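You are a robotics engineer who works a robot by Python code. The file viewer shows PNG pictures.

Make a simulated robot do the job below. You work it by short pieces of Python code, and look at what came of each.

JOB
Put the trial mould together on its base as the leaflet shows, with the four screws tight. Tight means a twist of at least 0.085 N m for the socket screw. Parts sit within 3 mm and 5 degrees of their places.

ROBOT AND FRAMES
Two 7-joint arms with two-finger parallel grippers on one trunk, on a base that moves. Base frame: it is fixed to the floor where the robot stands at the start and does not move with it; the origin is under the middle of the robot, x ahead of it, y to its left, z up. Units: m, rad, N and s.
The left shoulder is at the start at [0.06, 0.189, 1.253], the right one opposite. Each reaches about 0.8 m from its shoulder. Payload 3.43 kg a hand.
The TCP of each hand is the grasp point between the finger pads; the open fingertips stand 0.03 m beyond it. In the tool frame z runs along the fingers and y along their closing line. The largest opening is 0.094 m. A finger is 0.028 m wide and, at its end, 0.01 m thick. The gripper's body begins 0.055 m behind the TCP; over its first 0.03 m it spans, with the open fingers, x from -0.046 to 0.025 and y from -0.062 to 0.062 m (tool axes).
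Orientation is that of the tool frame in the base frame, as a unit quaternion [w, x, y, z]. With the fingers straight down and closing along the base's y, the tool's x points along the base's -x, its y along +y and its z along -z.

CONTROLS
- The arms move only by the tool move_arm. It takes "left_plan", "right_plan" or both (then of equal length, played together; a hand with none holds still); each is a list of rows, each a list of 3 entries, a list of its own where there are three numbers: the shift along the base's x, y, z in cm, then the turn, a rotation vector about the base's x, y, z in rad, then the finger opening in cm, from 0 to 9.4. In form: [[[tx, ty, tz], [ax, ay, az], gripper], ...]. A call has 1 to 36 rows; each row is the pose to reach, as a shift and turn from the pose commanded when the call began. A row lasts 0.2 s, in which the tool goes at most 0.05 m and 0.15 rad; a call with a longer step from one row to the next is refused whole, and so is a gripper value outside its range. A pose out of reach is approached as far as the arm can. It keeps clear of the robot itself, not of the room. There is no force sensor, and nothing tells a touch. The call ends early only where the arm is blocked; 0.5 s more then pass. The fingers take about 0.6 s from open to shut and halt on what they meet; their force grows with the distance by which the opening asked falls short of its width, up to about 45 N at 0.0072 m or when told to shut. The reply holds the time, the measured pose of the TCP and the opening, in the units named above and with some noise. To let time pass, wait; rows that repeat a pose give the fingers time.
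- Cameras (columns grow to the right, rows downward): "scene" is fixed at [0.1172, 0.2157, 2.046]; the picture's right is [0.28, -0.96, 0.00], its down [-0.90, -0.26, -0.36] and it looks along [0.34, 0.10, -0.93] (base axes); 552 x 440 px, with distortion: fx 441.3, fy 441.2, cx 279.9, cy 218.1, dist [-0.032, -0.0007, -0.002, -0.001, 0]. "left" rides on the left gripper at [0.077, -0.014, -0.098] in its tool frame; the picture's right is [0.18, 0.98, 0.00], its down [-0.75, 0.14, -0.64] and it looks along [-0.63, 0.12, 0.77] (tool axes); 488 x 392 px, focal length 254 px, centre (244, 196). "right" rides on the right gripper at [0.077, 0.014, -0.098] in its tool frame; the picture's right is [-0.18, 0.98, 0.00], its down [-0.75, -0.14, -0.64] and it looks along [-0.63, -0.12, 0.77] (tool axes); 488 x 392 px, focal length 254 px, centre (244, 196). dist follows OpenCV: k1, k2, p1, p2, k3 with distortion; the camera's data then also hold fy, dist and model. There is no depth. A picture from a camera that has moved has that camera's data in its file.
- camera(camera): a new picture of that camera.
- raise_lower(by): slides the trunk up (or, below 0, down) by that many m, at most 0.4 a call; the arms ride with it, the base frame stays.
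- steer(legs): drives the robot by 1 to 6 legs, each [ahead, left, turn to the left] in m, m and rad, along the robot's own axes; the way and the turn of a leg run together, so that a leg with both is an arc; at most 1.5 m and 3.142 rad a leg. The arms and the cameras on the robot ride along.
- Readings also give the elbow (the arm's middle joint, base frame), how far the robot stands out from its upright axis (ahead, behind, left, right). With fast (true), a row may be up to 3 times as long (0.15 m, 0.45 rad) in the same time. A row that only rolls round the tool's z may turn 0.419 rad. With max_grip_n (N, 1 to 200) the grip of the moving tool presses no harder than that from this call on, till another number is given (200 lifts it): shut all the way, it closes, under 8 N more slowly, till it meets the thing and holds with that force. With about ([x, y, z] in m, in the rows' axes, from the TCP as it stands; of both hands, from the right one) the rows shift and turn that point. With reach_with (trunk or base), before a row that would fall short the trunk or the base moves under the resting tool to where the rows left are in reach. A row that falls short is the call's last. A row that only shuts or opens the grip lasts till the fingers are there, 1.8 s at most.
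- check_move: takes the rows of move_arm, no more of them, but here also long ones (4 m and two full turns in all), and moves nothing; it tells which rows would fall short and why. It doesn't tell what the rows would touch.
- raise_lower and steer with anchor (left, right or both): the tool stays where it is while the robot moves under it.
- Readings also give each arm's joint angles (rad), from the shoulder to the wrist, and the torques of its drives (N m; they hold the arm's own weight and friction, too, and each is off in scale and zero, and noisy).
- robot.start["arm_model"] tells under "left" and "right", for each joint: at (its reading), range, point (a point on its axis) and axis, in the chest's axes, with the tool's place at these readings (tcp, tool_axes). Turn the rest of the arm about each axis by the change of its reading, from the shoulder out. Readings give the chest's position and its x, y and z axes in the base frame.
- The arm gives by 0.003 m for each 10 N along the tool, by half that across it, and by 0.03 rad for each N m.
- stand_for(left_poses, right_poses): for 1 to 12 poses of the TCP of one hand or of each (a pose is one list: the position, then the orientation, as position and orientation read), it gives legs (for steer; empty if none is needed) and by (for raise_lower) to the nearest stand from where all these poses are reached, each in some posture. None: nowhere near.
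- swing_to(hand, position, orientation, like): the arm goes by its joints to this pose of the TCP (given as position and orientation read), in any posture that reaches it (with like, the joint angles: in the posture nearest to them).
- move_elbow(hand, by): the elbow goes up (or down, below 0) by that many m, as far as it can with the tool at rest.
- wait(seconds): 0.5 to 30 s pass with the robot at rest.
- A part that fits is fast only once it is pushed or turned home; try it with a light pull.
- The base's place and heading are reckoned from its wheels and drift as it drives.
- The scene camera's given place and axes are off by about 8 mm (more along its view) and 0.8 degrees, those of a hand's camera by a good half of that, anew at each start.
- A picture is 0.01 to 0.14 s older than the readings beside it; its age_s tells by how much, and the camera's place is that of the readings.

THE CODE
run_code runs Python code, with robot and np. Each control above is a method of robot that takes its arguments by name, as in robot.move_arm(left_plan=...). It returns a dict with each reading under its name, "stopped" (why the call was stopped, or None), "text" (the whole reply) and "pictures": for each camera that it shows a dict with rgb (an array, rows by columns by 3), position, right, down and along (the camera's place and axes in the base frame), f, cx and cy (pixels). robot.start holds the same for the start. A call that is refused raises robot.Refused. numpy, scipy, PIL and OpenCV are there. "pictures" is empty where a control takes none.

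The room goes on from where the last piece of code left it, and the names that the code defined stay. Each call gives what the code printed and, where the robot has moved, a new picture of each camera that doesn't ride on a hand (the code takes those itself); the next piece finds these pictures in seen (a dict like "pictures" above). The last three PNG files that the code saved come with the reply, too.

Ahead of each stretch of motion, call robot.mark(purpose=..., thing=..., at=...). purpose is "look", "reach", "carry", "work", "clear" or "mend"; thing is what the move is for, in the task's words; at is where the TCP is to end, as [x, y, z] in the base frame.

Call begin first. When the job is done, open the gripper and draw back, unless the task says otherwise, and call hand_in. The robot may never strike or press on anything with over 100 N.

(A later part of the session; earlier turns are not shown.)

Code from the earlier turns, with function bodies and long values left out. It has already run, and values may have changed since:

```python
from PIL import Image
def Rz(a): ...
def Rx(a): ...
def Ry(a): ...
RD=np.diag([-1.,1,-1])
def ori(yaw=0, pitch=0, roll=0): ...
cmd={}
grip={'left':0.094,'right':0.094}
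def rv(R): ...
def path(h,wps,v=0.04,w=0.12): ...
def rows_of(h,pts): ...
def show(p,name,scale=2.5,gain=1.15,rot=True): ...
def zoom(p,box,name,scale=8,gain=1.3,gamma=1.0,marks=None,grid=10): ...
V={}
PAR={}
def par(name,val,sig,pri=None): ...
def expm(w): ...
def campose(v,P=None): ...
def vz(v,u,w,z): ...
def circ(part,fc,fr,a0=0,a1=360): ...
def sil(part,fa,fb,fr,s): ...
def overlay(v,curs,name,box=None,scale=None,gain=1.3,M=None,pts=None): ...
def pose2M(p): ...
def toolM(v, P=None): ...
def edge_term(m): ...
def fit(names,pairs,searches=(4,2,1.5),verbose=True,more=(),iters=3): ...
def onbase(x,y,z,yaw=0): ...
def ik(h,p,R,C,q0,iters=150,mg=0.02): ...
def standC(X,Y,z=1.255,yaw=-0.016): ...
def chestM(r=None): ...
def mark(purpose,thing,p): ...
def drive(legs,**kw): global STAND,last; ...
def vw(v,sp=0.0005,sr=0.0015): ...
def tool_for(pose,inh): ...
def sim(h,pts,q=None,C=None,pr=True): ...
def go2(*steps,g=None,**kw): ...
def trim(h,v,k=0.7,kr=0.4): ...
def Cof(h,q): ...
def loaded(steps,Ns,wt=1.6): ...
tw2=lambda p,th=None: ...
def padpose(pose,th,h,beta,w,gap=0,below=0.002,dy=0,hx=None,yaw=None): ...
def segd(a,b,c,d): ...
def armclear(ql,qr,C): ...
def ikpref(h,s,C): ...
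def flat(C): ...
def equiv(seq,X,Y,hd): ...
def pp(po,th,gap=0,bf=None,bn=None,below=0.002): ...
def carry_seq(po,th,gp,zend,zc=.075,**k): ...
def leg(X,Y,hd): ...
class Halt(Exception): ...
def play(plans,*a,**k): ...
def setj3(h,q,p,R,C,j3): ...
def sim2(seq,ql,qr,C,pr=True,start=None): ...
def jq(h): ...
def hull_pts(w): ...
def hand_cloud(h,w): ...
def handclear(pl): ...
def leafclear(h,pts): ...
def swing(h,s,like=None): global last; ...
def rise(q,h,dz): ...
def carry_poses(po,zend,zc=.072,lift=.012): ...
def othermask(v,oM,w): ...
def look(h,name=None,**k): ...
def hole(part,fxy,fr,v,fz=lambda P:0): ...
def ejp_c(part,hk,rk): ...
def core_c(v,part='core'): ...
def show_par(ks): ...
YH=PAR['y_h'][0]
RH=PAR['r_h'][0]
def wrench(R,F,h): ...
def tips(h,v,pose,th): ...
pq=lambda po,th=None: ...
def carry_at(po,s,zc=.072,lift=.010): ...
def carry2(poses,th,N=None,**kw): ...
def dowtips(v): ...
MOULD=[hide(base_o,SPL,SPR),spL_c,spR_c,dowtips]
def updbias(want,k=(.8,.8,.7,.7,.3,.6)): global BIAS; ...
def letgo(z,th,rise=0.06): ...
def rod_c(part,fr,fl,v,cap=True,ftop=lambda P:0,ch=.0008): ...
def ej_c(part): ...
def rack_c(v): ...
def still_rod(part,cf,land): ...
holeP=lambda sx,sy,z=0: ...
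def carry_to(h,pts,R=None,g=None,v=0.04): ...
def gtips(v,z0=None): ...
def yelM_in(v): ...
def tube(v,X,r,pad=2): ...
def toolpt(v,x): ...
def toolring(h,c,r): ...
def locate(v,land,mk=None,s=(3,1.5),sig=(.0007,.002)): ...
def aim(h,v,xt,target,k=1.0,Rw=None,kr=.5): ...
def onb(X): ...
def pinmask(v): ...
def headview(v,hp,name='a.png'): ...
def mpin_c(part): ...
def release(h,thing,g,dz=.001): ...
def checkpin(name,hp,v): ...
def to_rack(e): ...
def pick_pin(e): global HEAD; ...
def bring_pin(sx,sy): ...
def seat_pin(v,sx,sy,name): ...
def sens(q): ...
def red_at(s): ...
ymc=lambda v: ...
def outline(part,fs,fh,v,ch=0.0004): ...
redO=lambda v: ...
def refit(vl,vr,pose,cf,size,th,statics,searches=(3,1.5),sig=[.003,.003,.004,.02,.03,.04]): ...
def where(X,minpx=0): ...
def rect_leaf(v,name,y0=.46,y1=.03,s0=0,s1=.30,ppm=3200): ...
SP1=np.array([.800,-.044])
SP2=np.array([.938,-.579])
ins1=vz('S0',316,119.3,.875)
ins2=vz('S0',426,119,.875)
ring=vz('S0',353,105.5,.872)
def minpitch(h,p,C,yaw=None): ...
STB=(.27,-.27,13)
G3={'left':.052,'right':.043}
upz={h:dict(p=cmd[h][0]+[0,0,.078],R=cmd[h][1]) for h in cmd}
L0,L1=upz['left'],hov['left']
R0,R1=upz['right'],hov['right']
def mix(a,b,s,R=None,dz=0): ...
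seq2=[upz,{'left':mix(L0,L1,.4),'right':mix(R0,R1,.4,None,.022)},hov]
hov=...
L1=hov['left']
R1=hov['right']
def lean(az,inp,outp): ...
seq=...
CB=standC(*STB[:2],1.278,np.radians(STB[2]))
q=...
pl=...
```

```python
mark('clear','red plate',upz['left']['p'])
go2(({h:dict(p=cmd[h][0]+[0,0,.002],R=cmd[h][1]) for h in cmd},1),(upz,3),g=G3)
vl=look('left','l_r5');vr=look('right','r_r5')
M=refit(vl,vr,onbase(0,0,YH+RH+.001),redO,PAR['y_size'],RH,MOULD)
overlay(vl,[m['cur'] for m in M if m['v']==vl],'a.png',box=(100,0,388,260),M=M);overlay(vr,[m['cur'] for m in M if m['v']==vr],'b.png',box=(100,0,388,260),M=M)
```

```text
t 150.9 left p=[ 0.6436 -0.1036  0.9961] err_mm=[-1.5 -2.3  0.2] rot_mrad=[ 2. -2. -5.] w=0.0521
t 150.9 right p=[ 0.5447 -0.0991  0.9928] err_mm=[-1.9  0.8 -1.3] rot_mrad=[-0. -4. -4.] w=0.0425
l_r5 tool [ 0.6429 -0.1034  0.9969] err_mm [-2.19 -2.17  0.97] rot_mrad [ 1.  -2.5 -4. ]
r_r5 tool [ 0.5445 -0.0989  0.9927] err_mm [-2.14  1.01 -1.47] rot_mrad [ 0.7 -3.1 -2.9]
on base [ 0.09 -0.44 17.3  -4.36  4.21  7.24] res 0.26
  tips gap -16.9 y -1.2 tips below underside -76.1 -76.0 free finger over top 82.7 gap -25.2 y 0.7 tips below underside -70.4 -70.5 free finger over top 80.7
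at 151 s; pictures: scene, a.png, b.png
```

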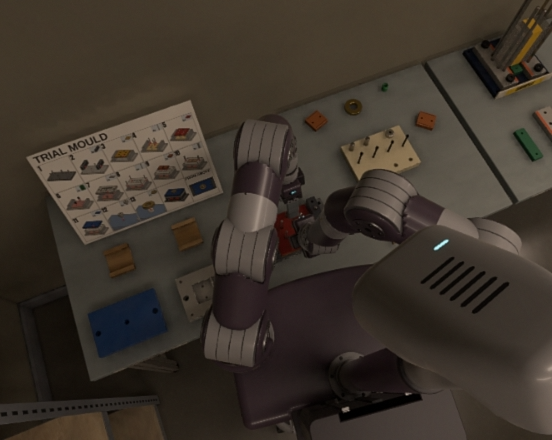

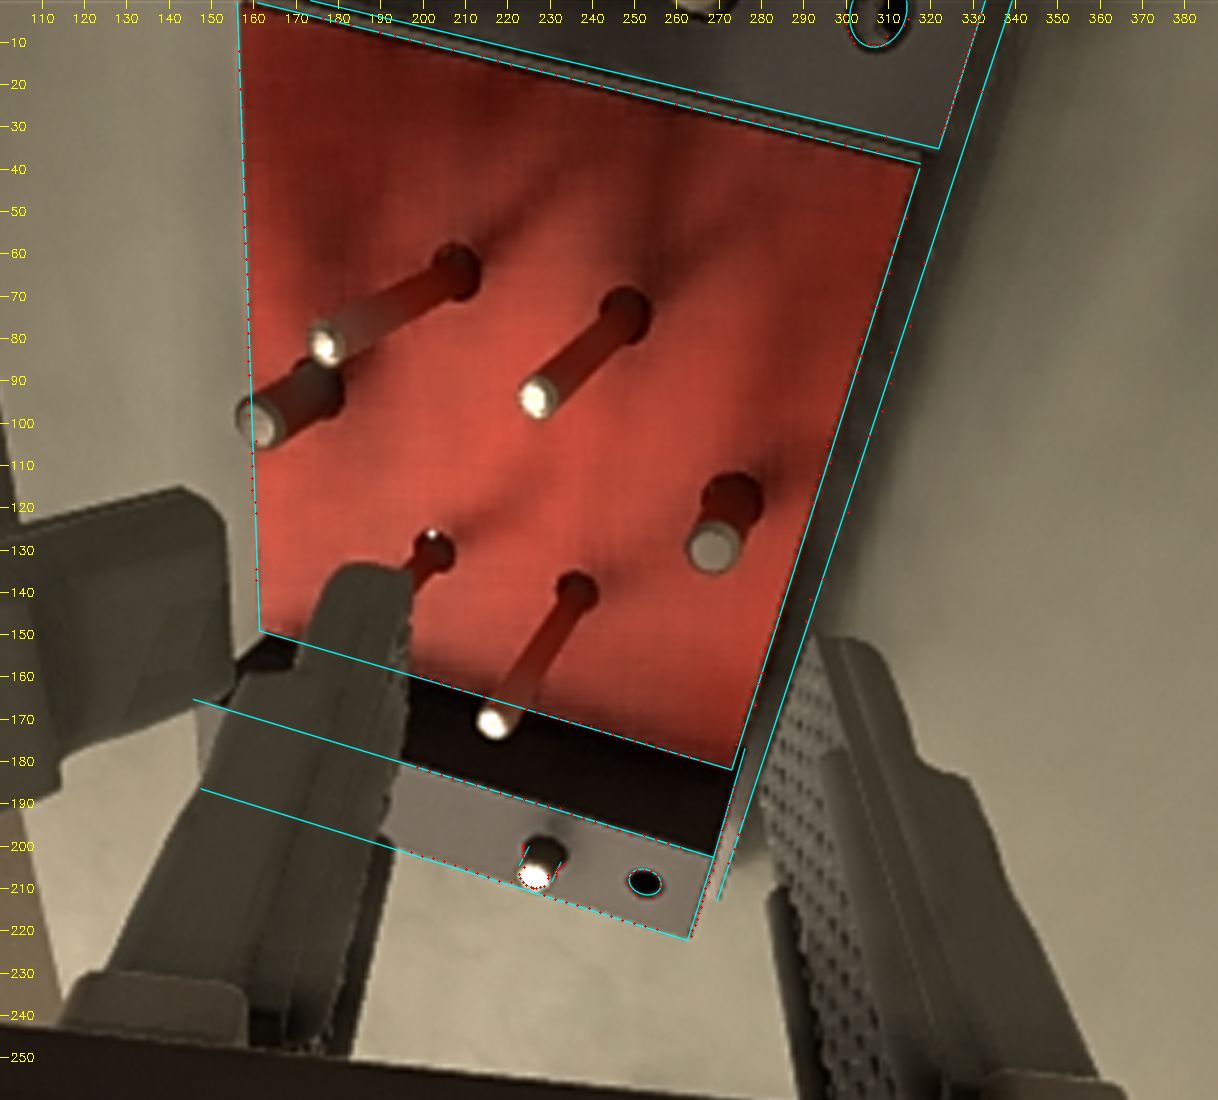

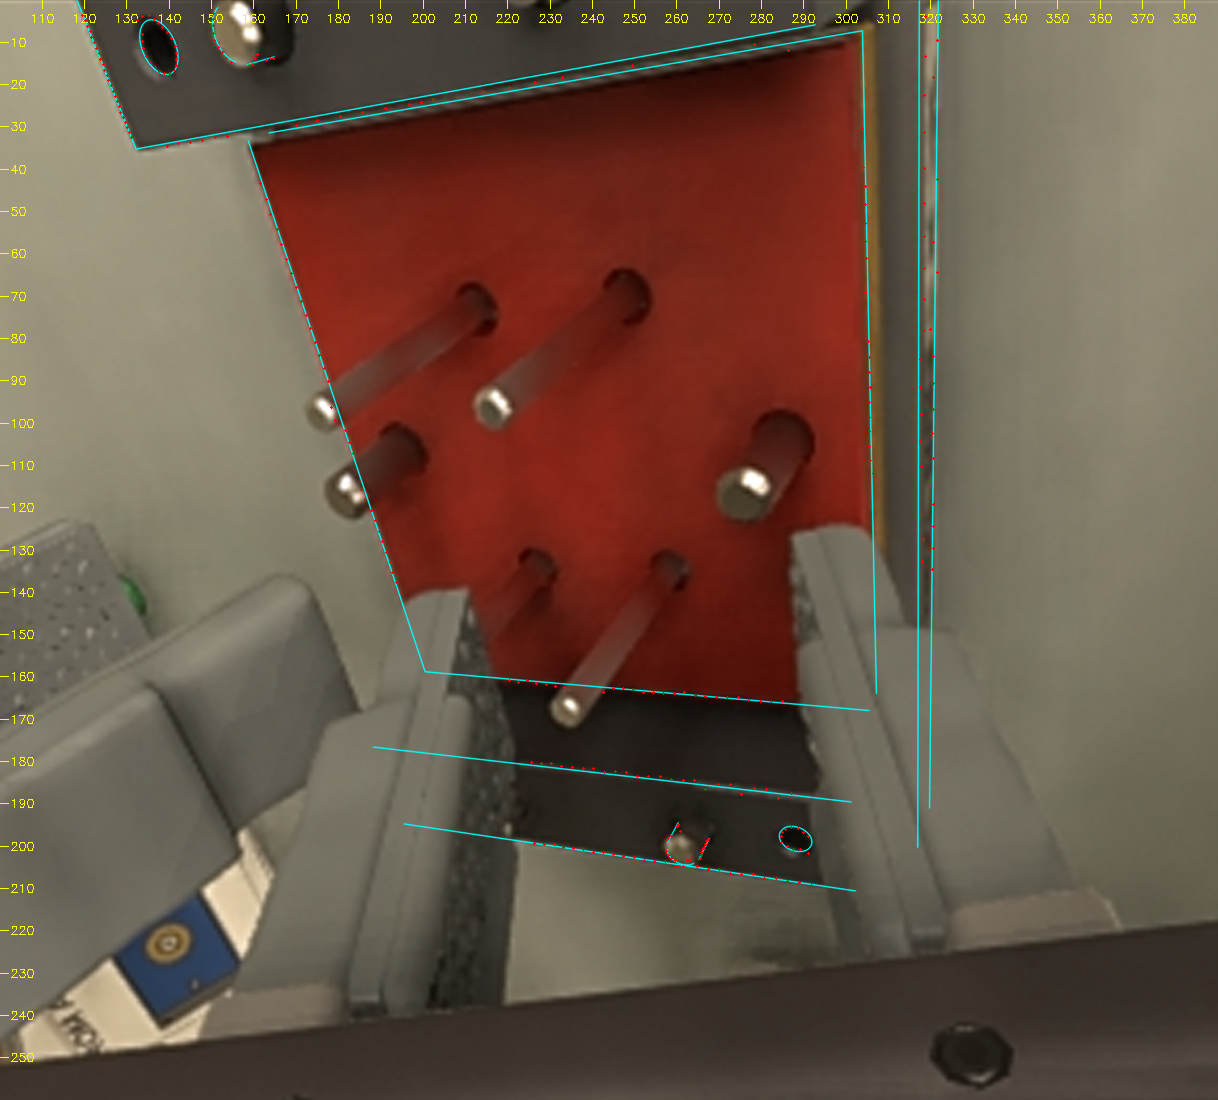

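```python
par('redM',PAR['held'][:4],[.001,.001,.001,.005])
mark('reach','springs',[.938,-.579,.896])
g45={'left':.04,'right':.04}
pl={h:path(h,[dict(**s[h],n=n,g=g45[h]) for s,n in zip(seq[1:],(3,4,5,5))]) for h in cmd}
r=play(pl)
print(jq('left'),jq('right'))
print(leg(*STB))
```

```text
t 155.1 left p=[ 0.8149 -0.0363  0.9964] err_mm=[-1.9 -2.1  1.4] rot_mrad=[5. 1. 0.] w=0.0403
t 155.1 right p=[ 0.7063 -0.5718  0.9989] err_mm=[-4.8 -1.7 -1.1] rot_mrad=[ 3.  4. -4.] w=0.0394
[-0.175  1.047  0.122  1.272 -0.009  0.7   -0.047] [ 0.511  1.176 -0.15   1.44   0.126  0.476 -0.386]
[np.float64(0.008555118706761655), np.float64(-0.2250851234382848), np.float64(0.39754693998807505)]
at 155 s; pictures: scene
```

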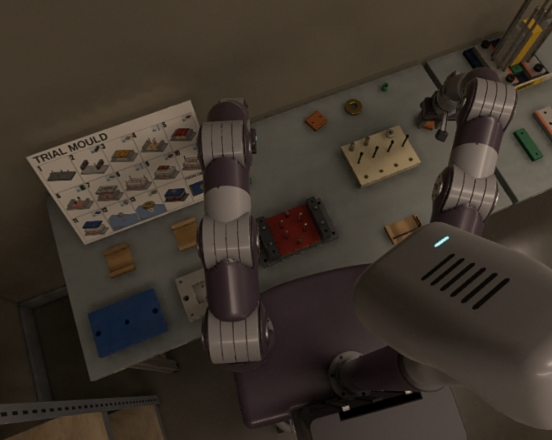

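```python
look('left','l_s0');look('right','r_s0')
drive([leg(*STB)])
vl=look('left','l_s1');vr=look('right','r_s1')
show(V['r_s0'],'a.png',2.2,1.2,False);show(V[vr],'b.png',2.2,1.2,False);overlay(vl,[c for f_ in MOULD for c in f_(vl)],'c.png',box=(0,0,488,392),scale=2.2)
```

```text
l_s0 tool [ 0.8147 -0.0368  0.9954] err_mm [-2.14 -2.62  0.44] rot_mrad [ 5.8  0.6 -0.8]
r_s0 tool [ 0.707  -0.5709  0.9987] err_mm [-4.14 -0.84 -1.32] rot_mrad [ 2.   3.2 -5.2]
robot at [ 0.2708 -0.2655] yaw 0.22160495788237503 ['left p=[ 0.7856 -0.0486  0.9957] err_mm=[-1.4 -4.7  0.8] rot_mrad=[ 8.  3. -3.] w=0.0403', 'right p=[ 0.8886 -0.5835  0.9982] err_mm=[-4.9 -3.9 -1.9] rot_mrad=[ 2.  2. -5.] w=0.0394']
l_s1 tool [ 0.7857 -0.0487  0.9961] err_mm [-1.26 -4.86  1.15] rot_mrad [ 7.   3.4 -2.5]
r_s1 tool [ 0.8885 -0.5833  0.9972] err_mm [-5.03 -3.74 -2.81] rot_mrad [ 1.9  3.  -5.8]
at 157 s; pictures: scene, a.png, b.png, c.png
```

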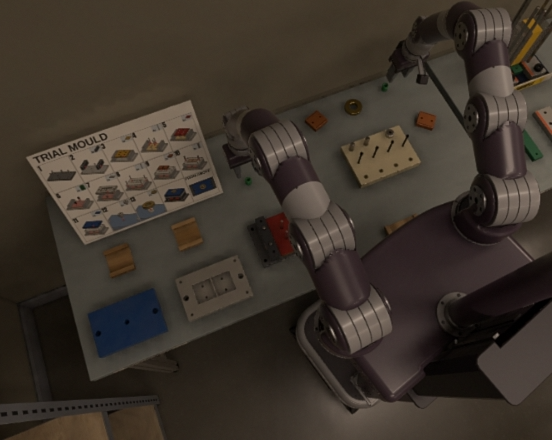

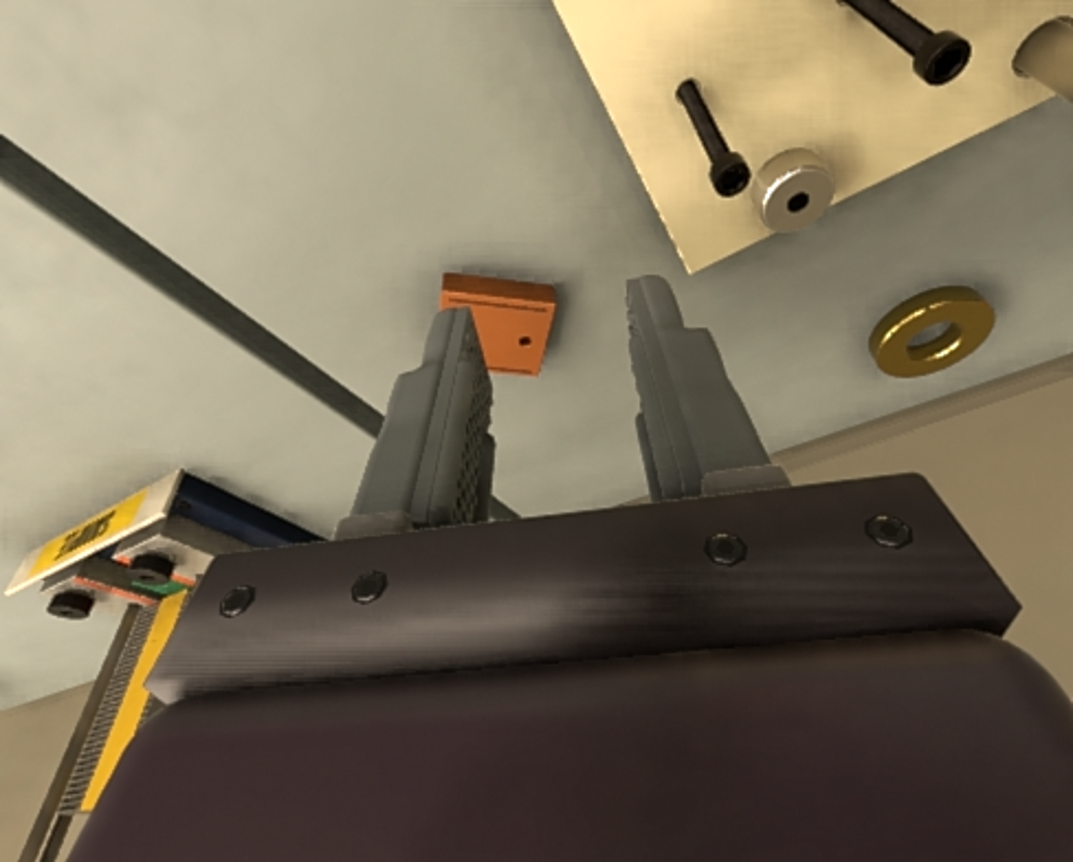

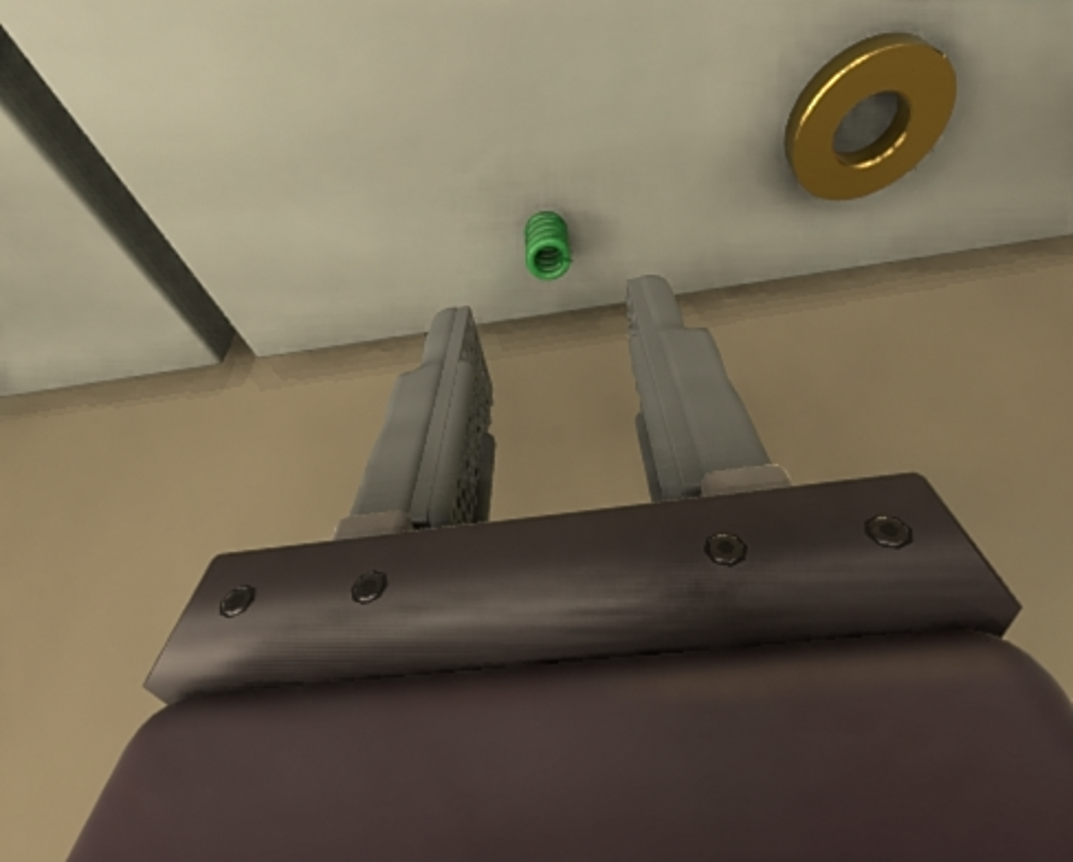

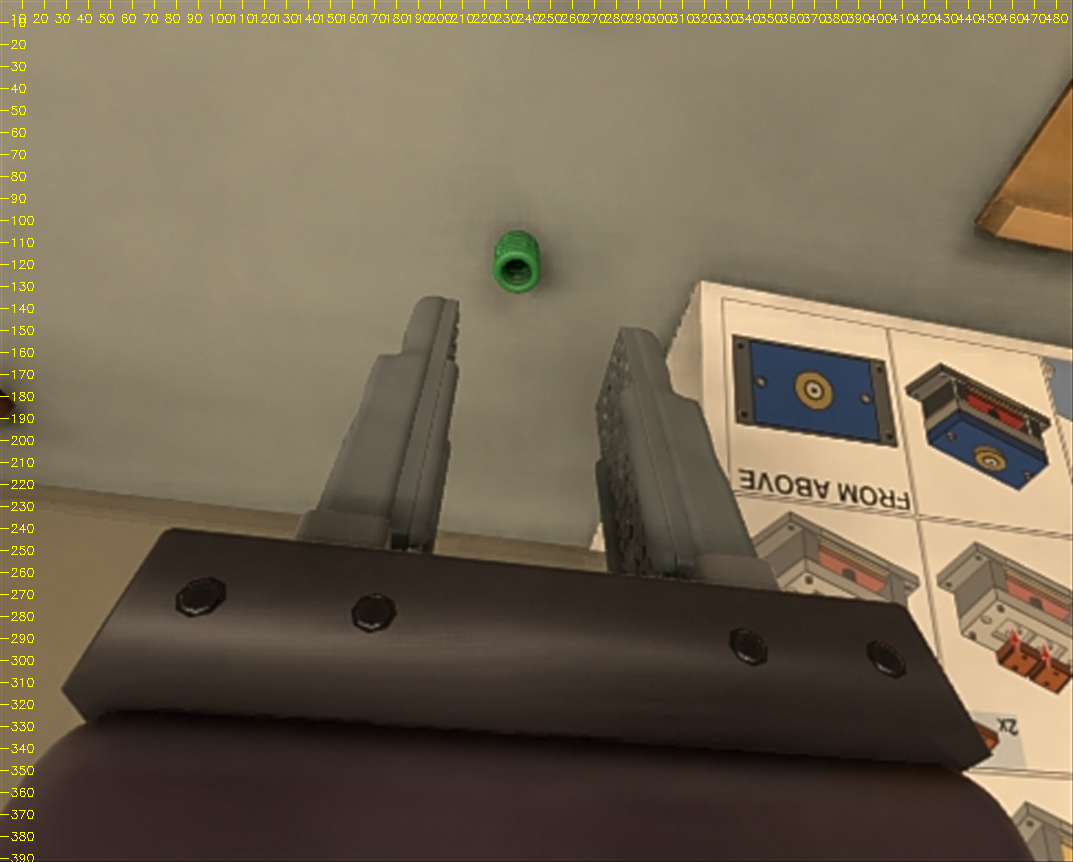

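```python
a=zoom(V['l_s1'],(215,95,255,140),None,16,1.5);b=zoom(V['r_s1'],(229,88,269,133),None,16,1.5)
Image.fromarray(np.hstack([a,b])).save('a.png')
print(vz('l_s1',235,113.5,.86),vz('l_s1',235,123,.886),vz('r_s1',248.5,104,.86),vz('r_s1',249,118,.886))
show(V['l_s0'],'b.png',2,1.2,False)
```

```text
[ 0.7987 -0.0517  0.86  ] [ 0.7967 -0.0517  0.886 ] [ 0.9283 -0.5862  0.86  ] [ 0.9261 -0.5866  0.886 ]
at 157 s; pictures: a.png, b.png
```

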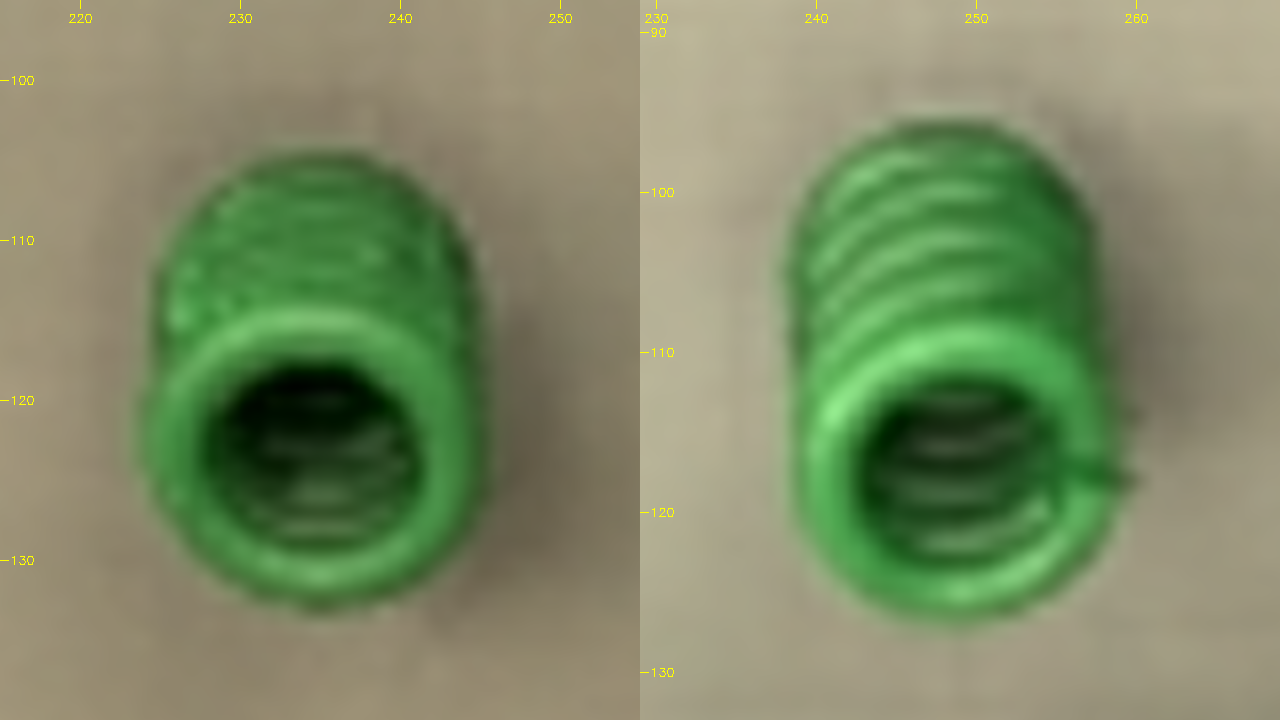

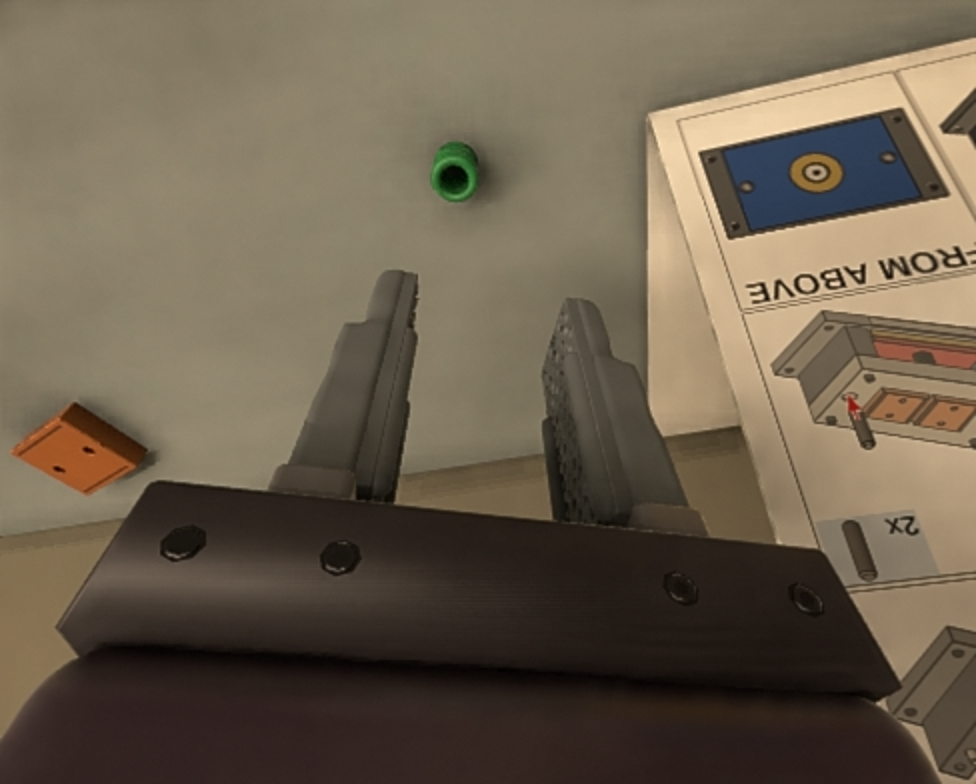

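```python
par('g_dim',[.0095,.0062,.024],[.001,.001,.004])
def spring_c(part,bottom=True):
    def cf(v):
        o,_=campose(v);d=o-PAR[part][:3];a=np.degrees(np.arctan2(d[1],d[0])-PAR[part][3])
        C=[sil(part,lambda P:np.array([0,0,-P['g_dim'][2]+.002]),lambda P:np.array([0,0,-.002]),lambda P:P['g_dim'][0],s) for s in(-1,1)]
        C.append(circ(part,lambda P:np.array([0,0,-.0012]),lambda P:P['g_dim'][0],a+95,a+265))
        if bottom: C.append(circ(part,lambda P:np.array([0,0,-P['g_dim'][2]+.0008]),lambda P:P['g_dim'][0],a-85,a+85))
        C.append(circ(part,lambda P:np.array([0,0,-.0012]),lambda P:P['g_dim'][1],a-100,a+100))
        return C
    return cf
par('g1',[.7975,-.0517,.884,0],[.004,.004,.004,1e-5]);par('g2',[.927,-.5864,.884,0],[.004,.004,.004,1e-5])
ontab=lambda part,hk,i=-1,z=.860:(lambda P:np.array([(P[part][2]-P[hk][i]-z)/.0005]),1.0,5.0)
M=fit(['g1','g2','g_dim'],[('l_s1',spring_c('g1')),('r_s1',spring_c('g2'))],(2.5,1.5,1.2),more=[ontab('g1','g_dim'),ontab('g2','g_dim')])
a=overlay('l_s1',spring_c('g1')('l_s1'),None,(215,95,255,140),16,1.5,M);b=overlay('r_s1',spring_c('g2')('r_s1'),None,(229,88,269,133),16,1.5,M)
Image.fromarray(np.hstack([a,b])).save('a.png')
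print('wall',vz('r_s1',260/2.2,355/2.2,.86),vz('r_s1',1070/2.2,236/2.2,.86),vz('r_s1',560/2.2,340/2.2,.86))
```

```text
g1 [799.41 -51.67 882.24  -0.  ] +- [0.24 0.07 0.61 0.01]
g2 [ 928.35 -586.86  882.24    0.  ] +- [0.34 0.08 0.58 0.01]
g_dim [ 9.61  5.81 22.21] +- [0.07 0.12 0.38]
n 132 median|r| px 0.197
wall [ 0.9702 -0.7503  0.86  ] [ 0.9826 -0.3482  0.86  ] [ 0.9947 -0.5905  0.86  ]
at 157 s; pictures: a.png
```

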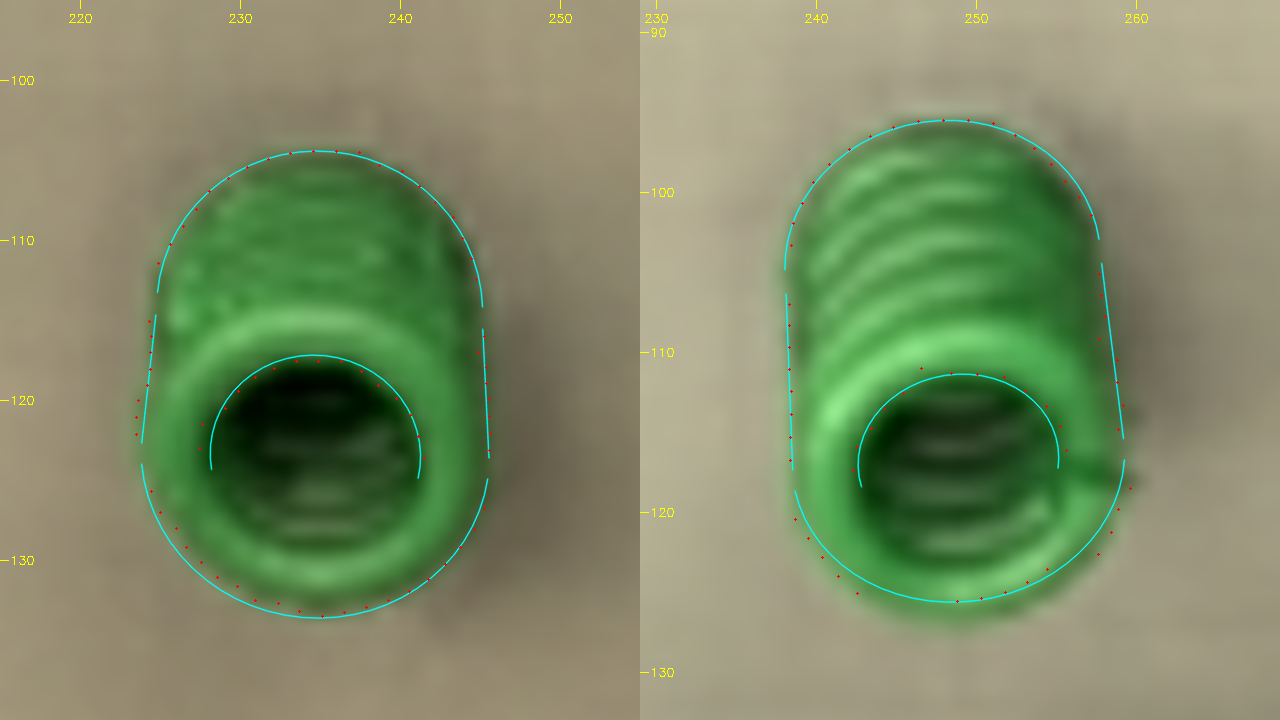

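```python
PAR['g_dim'][2]=.0235;PAR['g1'][2]=PAR['g2'][2]=.8835;PAR['g1'][0]-=.0004;PAR['g2'][0]-=.0004
trim('left','l_s1',.85,.6);trim('right','r_s1',.85,.6)
tl=dict(p=np.array([*PAR['g1'][:2],.894]),R=ori(0));tr=dict(p=np.array([PAR['g2'][0]-.0057,PAR['g2'][1],.8968]),R=ori(0,15))
pre={'left':dict(p=tl['p']+[0,0,.03],R=tl['R']),'right':dict(p=tr['p']+[-.003,0,.03],R=tr['R'])}
sim('right',[pre['right'],tr]);sim('left',[pre['left'],tl])
print(leafclear('left',[(tl['p'],tl['R'],.036)]),.995-(hand_cloud('right',.036)@tr['R'].T+tr['p'])[:,0].max())
mark('reach','springs',tl['p'])
go2((pre,3),({'left':tl,'right':tr},2),g={'left':.036,'right':.036})
def seespring(h,part,v=None):
    v=v or look(h);old=PAR[part].copy();par(part,old,[.003,.003,.0007,1e-5])
    M=fit([part],[(v,spring_c(part))],(5,2.5,1.5),verbose=False);A=np.linalg.inv(toolM(v))@pose2M(PAR[part])
    r=np.median(np.abs(np.concatenate([edge_term(m)[0](PAR) for m in M])))*.3
    print(h,'moved',np.round((PAR[part]-old)*1000,1),'top in tool',np.round(A[:3,3]*1000,1),'n',sum(len(m['t']) for m in M),'res',round(r,2))
    return v,overlay(v,spring_c(part)(v),None,(190,100,300,220),5,1.5,M),A
vl,a,Al=seespring('left','g1');vr,b,Ar=seespring('right','g2');Image.fromarray(np.hstack([a,b])).save('a.png')
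```

```text
right [ 0.9193 -0.5869  0.9268] [ 0.5   1.43 -0.16  1.19  0.17  0.44 -0.43] 0.0
right [ 0.9223 -0.5869  0.8968] [ 0.5   1.53 -0.16  1.09  0.17  0.44 -0.42] 0.0
left [ 0.799  -0.0517  0.924 ] [-0.18  1.28  0.1   1.08  0.    0.68 -0.04] 0.0
left [ 0.799  -0.0517  0.894 ] [-0.18  1.37  0.1   1.    0.    0.67 -0.04] 0.0
[880.] 0.04254999923867908
t 159.5 left p=[ 0.7991 -0.0501  0.8931] err_mm=[ 0.1  1.6 -0.9] rot_mrad=[4. 0. 1.] w=0.036
t 159.5 right p=[ 0.9207 -0.587   0.8988] err_mm=[-1.5 -0.2  2. ] rot_mrad=[-2.  3. -4.] w=0.0357
l108 tool [ 0.799  -0.0506  0.8933] err_mm [ 0.03  1.1  -0.65] rot_mrad [ 3.4 -0.3  0.4]
left moved [ 1.7  1.2 -1.6 -0. ] top in tool [-1.7  0.1 11.4] n 89 res 0.45
r109 tool [ 0.9203 -0.5863  0.8976] err_mm [-1.91  0.52  0.81] rot_mrad [-1.3  4.6 -3.6]
right moved [ 2.  -0.8 -0.2  0. ] top in tool [-5.7 -1.2 16.3] n 87 res 0.33
at 159 s; pictures: scene, a.png
```

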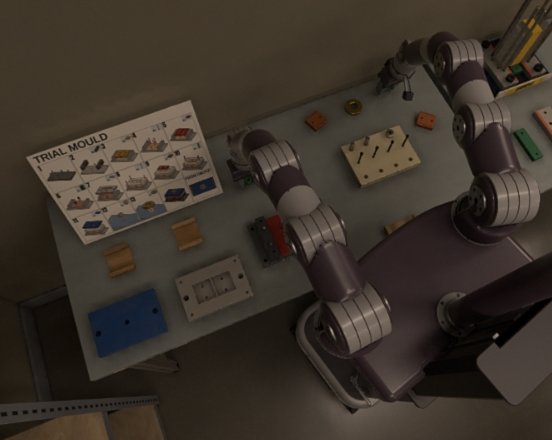

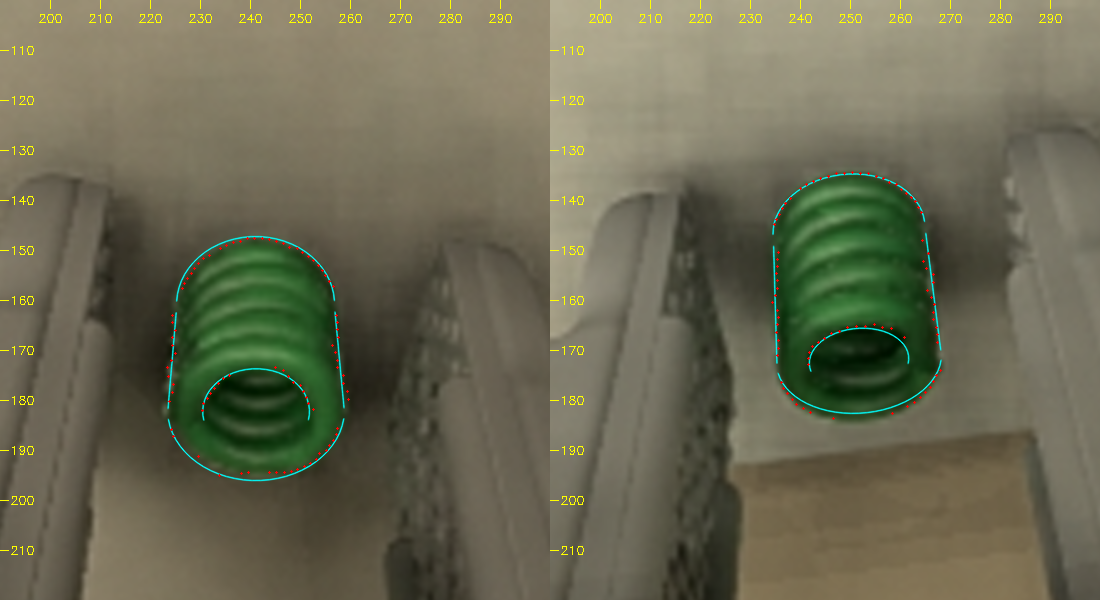

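```python
r=play({'left':[(cmd['left'][0],cmd['left'][1],.012)],'right':[(cmd['right'][0]+[0,-.001,0],cmd['right'][1],.012)]},max_grip_n=15)
vl2=look('left','l_s3');vr2=look('right','r_s3')
a=zoom(V[vl2],(190,100,300,220),None,5,1.5);b=zoom(V[vr2],(190,100,300,220),None,5,1.5);Image.fromarray(np.hstack([a,b])).save('a.png')
par('g_dim',[.0095,.0058,.0235],[.001,.001,.002]);par('g1',PAR['g1'],[.003,.003,.002,1e-5]);par('g2',PAR['g2'],[.003,.003,.002,1e-5])
M=fit(['g1','g2','g_dim']+[vw(v) for v in('l_s1',vl,'r_s1',vr)],[('l_s1',spring_c('g1')),(vl,spring_c('g1')),('r_s1',spring_c('g2')),(vr,spring_c('g2'))],(1.5,1.5),more=[ontab('g1','g_dim'),ontab('g2','g_dim')])
```

```text
t 161.4 left p=[ 0.7988 -0.0502  0.8931] err_mm=[-0.2  1.5 -0.9] rot_mrad=[ 6. -0.  1.] w=0.0187
t 161.4 right p=[ 0.9192 -0.588   0.897 ] err_mm=[-3.1 -0.1  0.2] rot_mrad=[-1.  0. -4.] w=0.0182
l_s3 tool [ 0.7987 -0.0507  0.8933] err_mm [-0.28  0.96 -0.7 ] rot_mrad [ 4.9 -0.6  0.6]
r_s3 tool [ 0.9197 -0.5871  0.8968] err_mm [-2.55  0.8  -0.05] rot_mrad [-1.4  1.4 -4.8]
g1 [800.09 -50.92 882.6   -0.  ] +- [0.49 0.41 0.45 0.01]
g2 [ 928.74 -587.29  883.66    0.  ] +- [0.57 0.41 0.43 0.01]
g_dim [ 9.49  5.87 23.21] +- [0.05 0.07 0.19]
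vw_l_s1 [ 0.36  0.43  0.19  0.89 -0.89  0.33] +- [0.41 0.4  0.47 1.36 1.35 1.48]
vw_l108 [-0.34 -0.42  0.34 -0.38  0.23 -0.26] +- [0.41 0.4  0.42 1.44 1.43 1.48]
vw_r_s1 [ 0.28 -0.22 -0.18 -0.47 -0.3  -0.24] +- [0.43 0.4  0.46 1.37 1.35 1.45]
vw_r109 [-0.25  0.21 -0.28  0.22  0.61  0.19] +- [0.43 0.4  0.4  1.45 1.43 1.47]
n 296 median|r| px 0.285
at 161 s; pictures: scene, a.png
```

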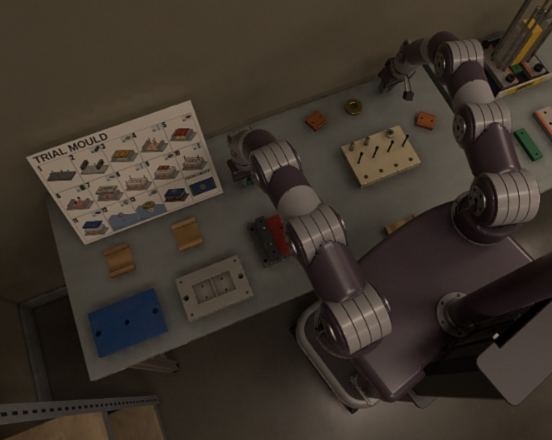

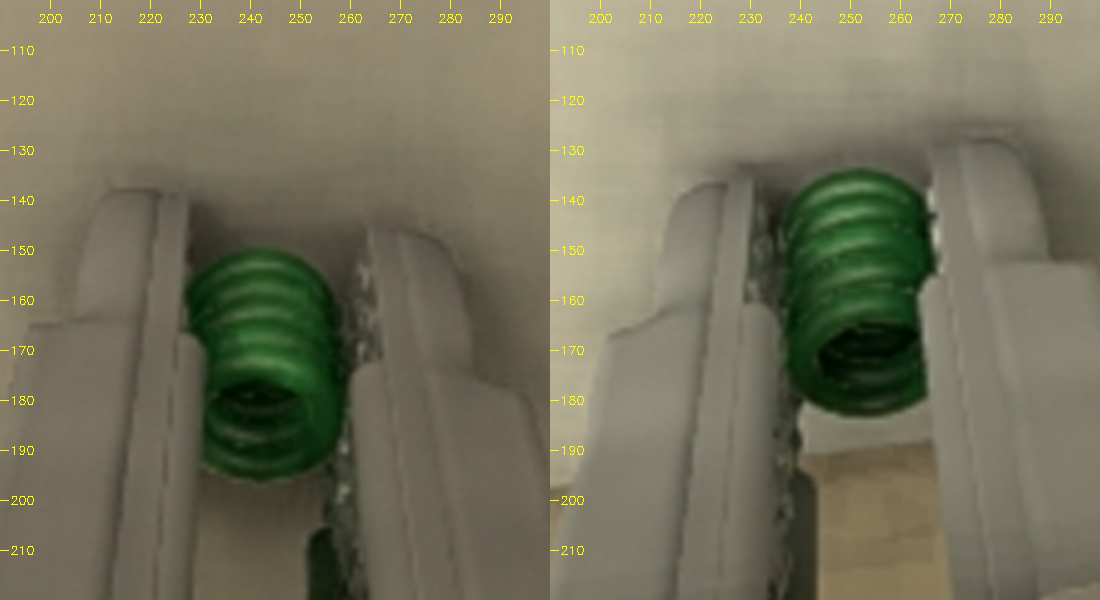

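```python
INH={}
ims=[]
for h,v,part in(('left',vl2,'g1'),('right',vr2,'g2')):
    par(part,np.r_[PAR[part][:4],0,0],[.002,.002,.0004,1e-5,.01,.01])
    tie=(lambda P,v=v,part=part:(lambda A:np.array([A[1,3]/.0003,A[1,2]/.004]))(np.linalg.inv(toolM(v,P))@pose2M(P[part])),1.0,3.0)
    M=fit([part],[(v,spring_c(part))],(3,1.5),more=[tie]);INH[h]=np.linalg.inv(toolM(v))@pose2M(PAR[part]);print(INH[h])
    ims.append(overlay(v,spring_c(part)(v),None,(210,120,280,210),9,1.5,M))
Image.fromarray(np.hstack(ims)).save('a.png')
GH=PAR['g_dim'][2];RT_=.0172
# hover poses: spring bottom 6 mm above the guide pin
hl=tool_for(onbase(.043,0,.0427+.008+GH,.0169),INH['left']);print(hl['p'],rv(hl['R']@RD.T))
hr=tool_for(onbase(-.043,0,.0427+.008+GH,.0169+np.radians(35)),INH['right']);print(hr['p'],rv(hr['R']@RD.T))
wl=[dict(p=np.array([.79,-.053,.93]),R=hl['R']),dict(p=np.array([.73,-.075,.975]),R=hl['R']),dict(p=hl['p']+[.025,0,.02],R=hl['R']),hl]
sim('left',wl)
wr=[dict(p=np.array([.91,-.585,.93]),R=ori(0,15)),dict(p=np.array([.86,-.53,1.0]),R=ori(5,15)),dict(p=np.array([.72,-.36,1.01]),R=ori(20,15)),dict(p=np.array([.56,-.17,.995]),R=hr['R']),hr]
sim('right',wr)
```

```text
g1 [800.21 -50.96 882.31  -0.     4.64 -17.21] +- [0.27 0.12 0.36 0.01 3.56 7.18]
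n 43 median|r| px 0.498
[[-0.9999 -0.0006  0.0166 -0.0015]
 [-0.0006  1.      0.0003 -0.0003]
 [-0.0166  0.0003 -0.9999  0.011 ]
 [ 0.      0.      0.      1.    ]]
g2 [ 928.33 -587.04  883.96    0.     -0.49  -10.39] +- [0.4  0.13 0.33 0.01 3.64 8.65]
n 50 median|r| px 0.654
[[-0.9689  0.0044 -0.2474 -0.005 ]
 [ 0.0048  1.     -0.0009  0.0001]
 [ 0.2474 -0.0021 -0.9689  0.0146]
 [ 0.      0.      0.      1.    ]]
[ 0.6403 -0.1013  0.9608] [0.0003 0.0166 0.0006]
[ 0.5487 -0.105   0.9627] [ 0.0749 -0.2425  0.603 ]
left [ 0.79  -0.053  0.93 ] [-0.18  1.24  0.13  1.12  0.    0.68 -0.04] 0.0
left [ 0.73  -0.075  0.975] [-0.22  0.92  0.25  1.47  0.    0.51  0.  ] 0.0
left [ 0.6653 -0.1013  0.9808] [-0.29  0.75  0.35  1.72  0.01  0.33  0.07] 0.0
left [ 0.6403 -0.1013  0.9608] [-0.3   0.75  0.41  1.78  0.01  0.22  0.07] 0.0
right [ 0.91  -0.585  0.93 ] [ 0.51  1.37 -0.12  1.24  0.19  0.4  -0.45] 0.0
right [ 0.86 -0.53  1.  ] [ 0.43  1.02 -0.05  1.66  0.3   0.26 -0.58] 0.0
right [ 0.72 -0.36  1.01] [ 0.01  0.25  0.94  1.68  1.11  0.04 -1.25] 0.0
right [ 0.56  -0.17   0.995] [-0.8   0.2   1.04  1.68  1.42 -0.1  -1.01] 0.0
right [ 0.5487 -0.105   0.9627] [-0.93  0.55  0.77  1.61  1.56 -0.13 -1.03] 0.0
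at 161 s; pictures: a.png
```

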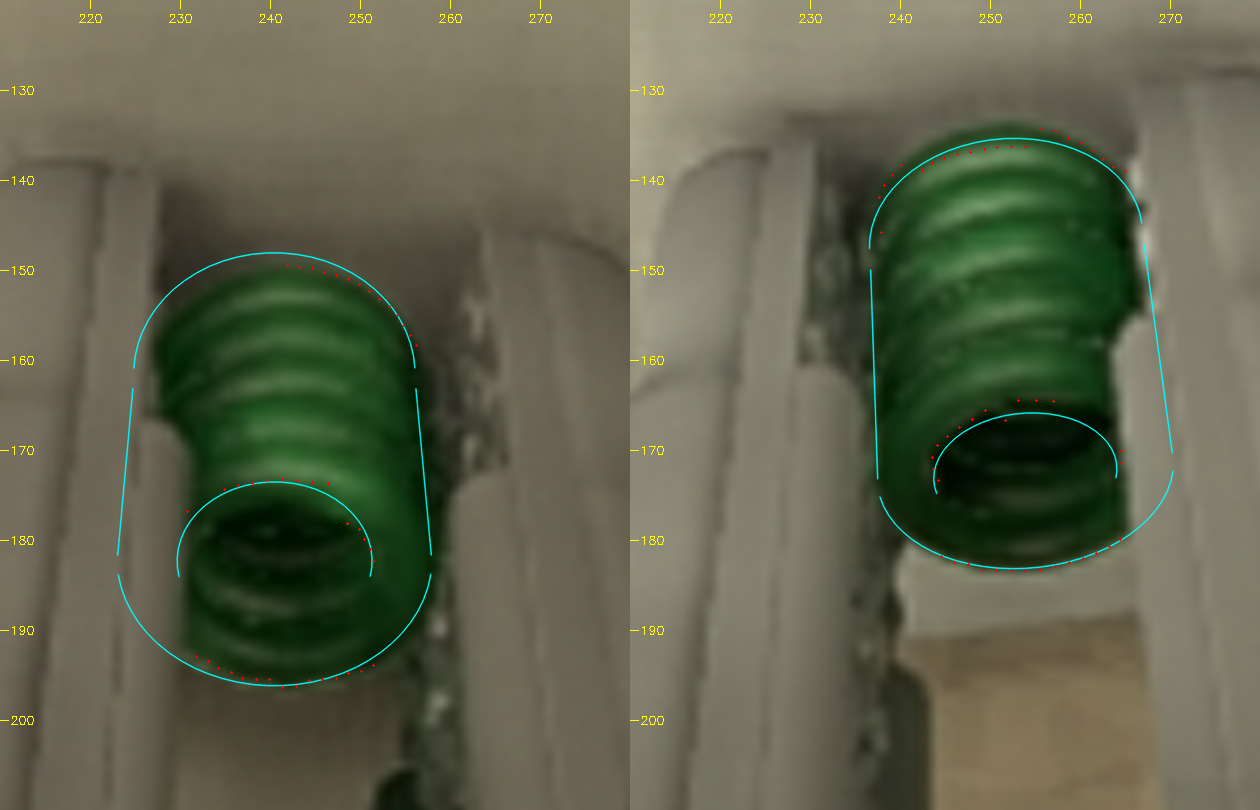

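```python
for h,v,part,p,dx in(('left',vl,'g1',[.80009,-.05092,.8826,0],-.0013),('right',vr,'g2',[.92874,-.58729,.88366,0],.0006)):
    A=np.linalg.inv(toolM(v))@pose2M(np.array(p));A[1,3]=0;A[0,3]+=dx;INH[h]=A;print(A[:3,3]*1000,rv(A[:3,:3]@RD))
GH=.0232
hl=tool_for(onbase(.043,0,.0427+.010+GH,.0169),INH['left'])
hr=tool_for(onbase(-.043,0,.0427+.010+GH,.0169+np.radians(5)),INH['right'])
wl=carry_to('left',[[.795,-.052,.925],[.74,-.072,.972],hl['p']+[.03,.005,.018],hl['p']+[.008,0,.01],hl['p']],hl['R'],v=.036)
wait_r=np.array([.60,-.285,1.0])
wr=carry_to('right',[[.912,-.585,.93],[.87,-.55,.99],[.80,-.48,1.015],[.70,-.38,1.015],wait_r],ori(3,15),v=.048)
print(len(wl),len(wr))
pl={'left':path('left',wl),'right':path('right',wr)}
n=max(len(pl[h]) for h in pl)
def stretch(pts,n,start):
    P=[start]+list(pts);out=[]
    for i in range(1,n+1):
        x=i/n*len(pts);j=min(int(x),len(pts)-1);s=x-j;a,b=P[j],P[j+1];out.append((a[0]*(1-s)+b[0]*s,expm(rv(b[1]@a[1].T)*s)@a[1],b[2]))
    return out
def both(wl,wr):
    pl={'left':path('left',wl),'right':path('right',wr)};n=max(len(pl[h]) for h in pl)
    return {h:stretch(pl[h],n,(*cmd[h],grip[h])) for h in pl}
def aschk(pl,pr=False):
    seq=[{h:dict(p=pl[h][i][0],R=pl[h][i][1]) for h in pl} for i in range(len(pl['left']))]
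    print('arm',round(sim2(seq,jq('left'),jq('right'),chestM(),pr),3),'hands',handclear(pl).min(),robot.check_move(**{h+'_plan':rows_of(h,pl[h]) for h in pl})['text'])
pl=both(wl,wr);aschk(pl,True)
print([round(float(np.linalg.norm(b[0]-a[0])),3) for a,b in zip(pl['right'],pl['right'][1:])])
```

```text
[-2.7118  0.     11.0609] [0.003  0.0001 0.0002]
[-4.3636  0.     15.3619] [-0.0015  0.2566 -0.0033]
9 14
[-0.18  1.35  0.11  1.02  0.    0.66 -0.04] [ 0.51  1.48 -0.14  1.11  0.17  0.43 -0.44] 0.423 0.0
[-0.18  1.31  0.12  1.05  0.    0.66 -0.04] [ 0.51  1.39 -0.12  1.22  0.19  0.41 -0.45] 0.422 0.0
[-0.18  1.25  0.13  1.1   0.    0.66 -0.04] [ 0.49  1.24 -0.09  1.41  0.21  0.34 -0.47] 0.417 0.0
[-0.19  1.17  0.16  1.2   0.    0.61 -0.03] [ 0.46  1.08 -0.06  1.59  0.23  0.28 -0.47] 0.409 0.0
[-0.2   1.09  0.19  1.29  0.    0.57 -0.02] [ 0.41  0.97 -0.02  1.76  0.3   0.18 -0.49] 0.398 0.0
[-0.21  1.01  0.22  1.38 -0.    0.54 -0.01] [ 0.35  0.85  0.05  1.9   0.43  0.09 -0.57] 0.386 0.0
[-0.22  0.95  0.25  1.46 -0.    0.49  0.  ] [ 0.27  0.63  0.37  1.86  0.66  0.03 -0.73] 0.374 0.0
[-0.24  0.89  0.27  1.53 -0.    0.45  0.02] [ 0.18  0.42  0.67  1.8   0.73 -0.01 -0.72] 0.348 0.0
[-0.25  0.83  0.31  1.61 -0.    0.39  0.03] [ 0.07  0.27  0.85  1.8   0.77 -0.04 -0.66] 0.311 0.0
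[-0.27  0.79  0.33  1.68 -0.    0.34  0.05] [-0.06  0.16  0.97  1.81  0.81 -0.09 -0.58] 0.275 0.0
[-0.29  0.75  0.36  1.74 -0.01  0.29  0.07] [-0.21  0.09  1.06  1.83  0.87 -0.13 -0.49] 0.242 0.0
[-0.3   0.74  0.39  1.77 -0.01  0.24  0.09] [-0.37  0.07  1.1   1.85  0.93 -0.17 -0.41] 0.217 0.0
[-0.3   0.74  0.41  1.79 -0.01  0.21  0.09] [-0.46  0.07  1.11  1.85  0.98 -0.19 -0.36] 0.203 0.0
[-0.3   0.74  0.41  1.8  -0.01  0.19  0.09] [-0.5   0.07  1.11  1.86  1.   -0.19 -0.35] 0.199 0.0
arm 0.199 hands 83.0 every row is in reach
[0.024, 0.039, 0.044, 0.044, 0.044, 0.044, 0.044, 0.044, 0.044, 0.044, 0.039, 0.024, 0.008]
at 161 s; pictures: scene
```

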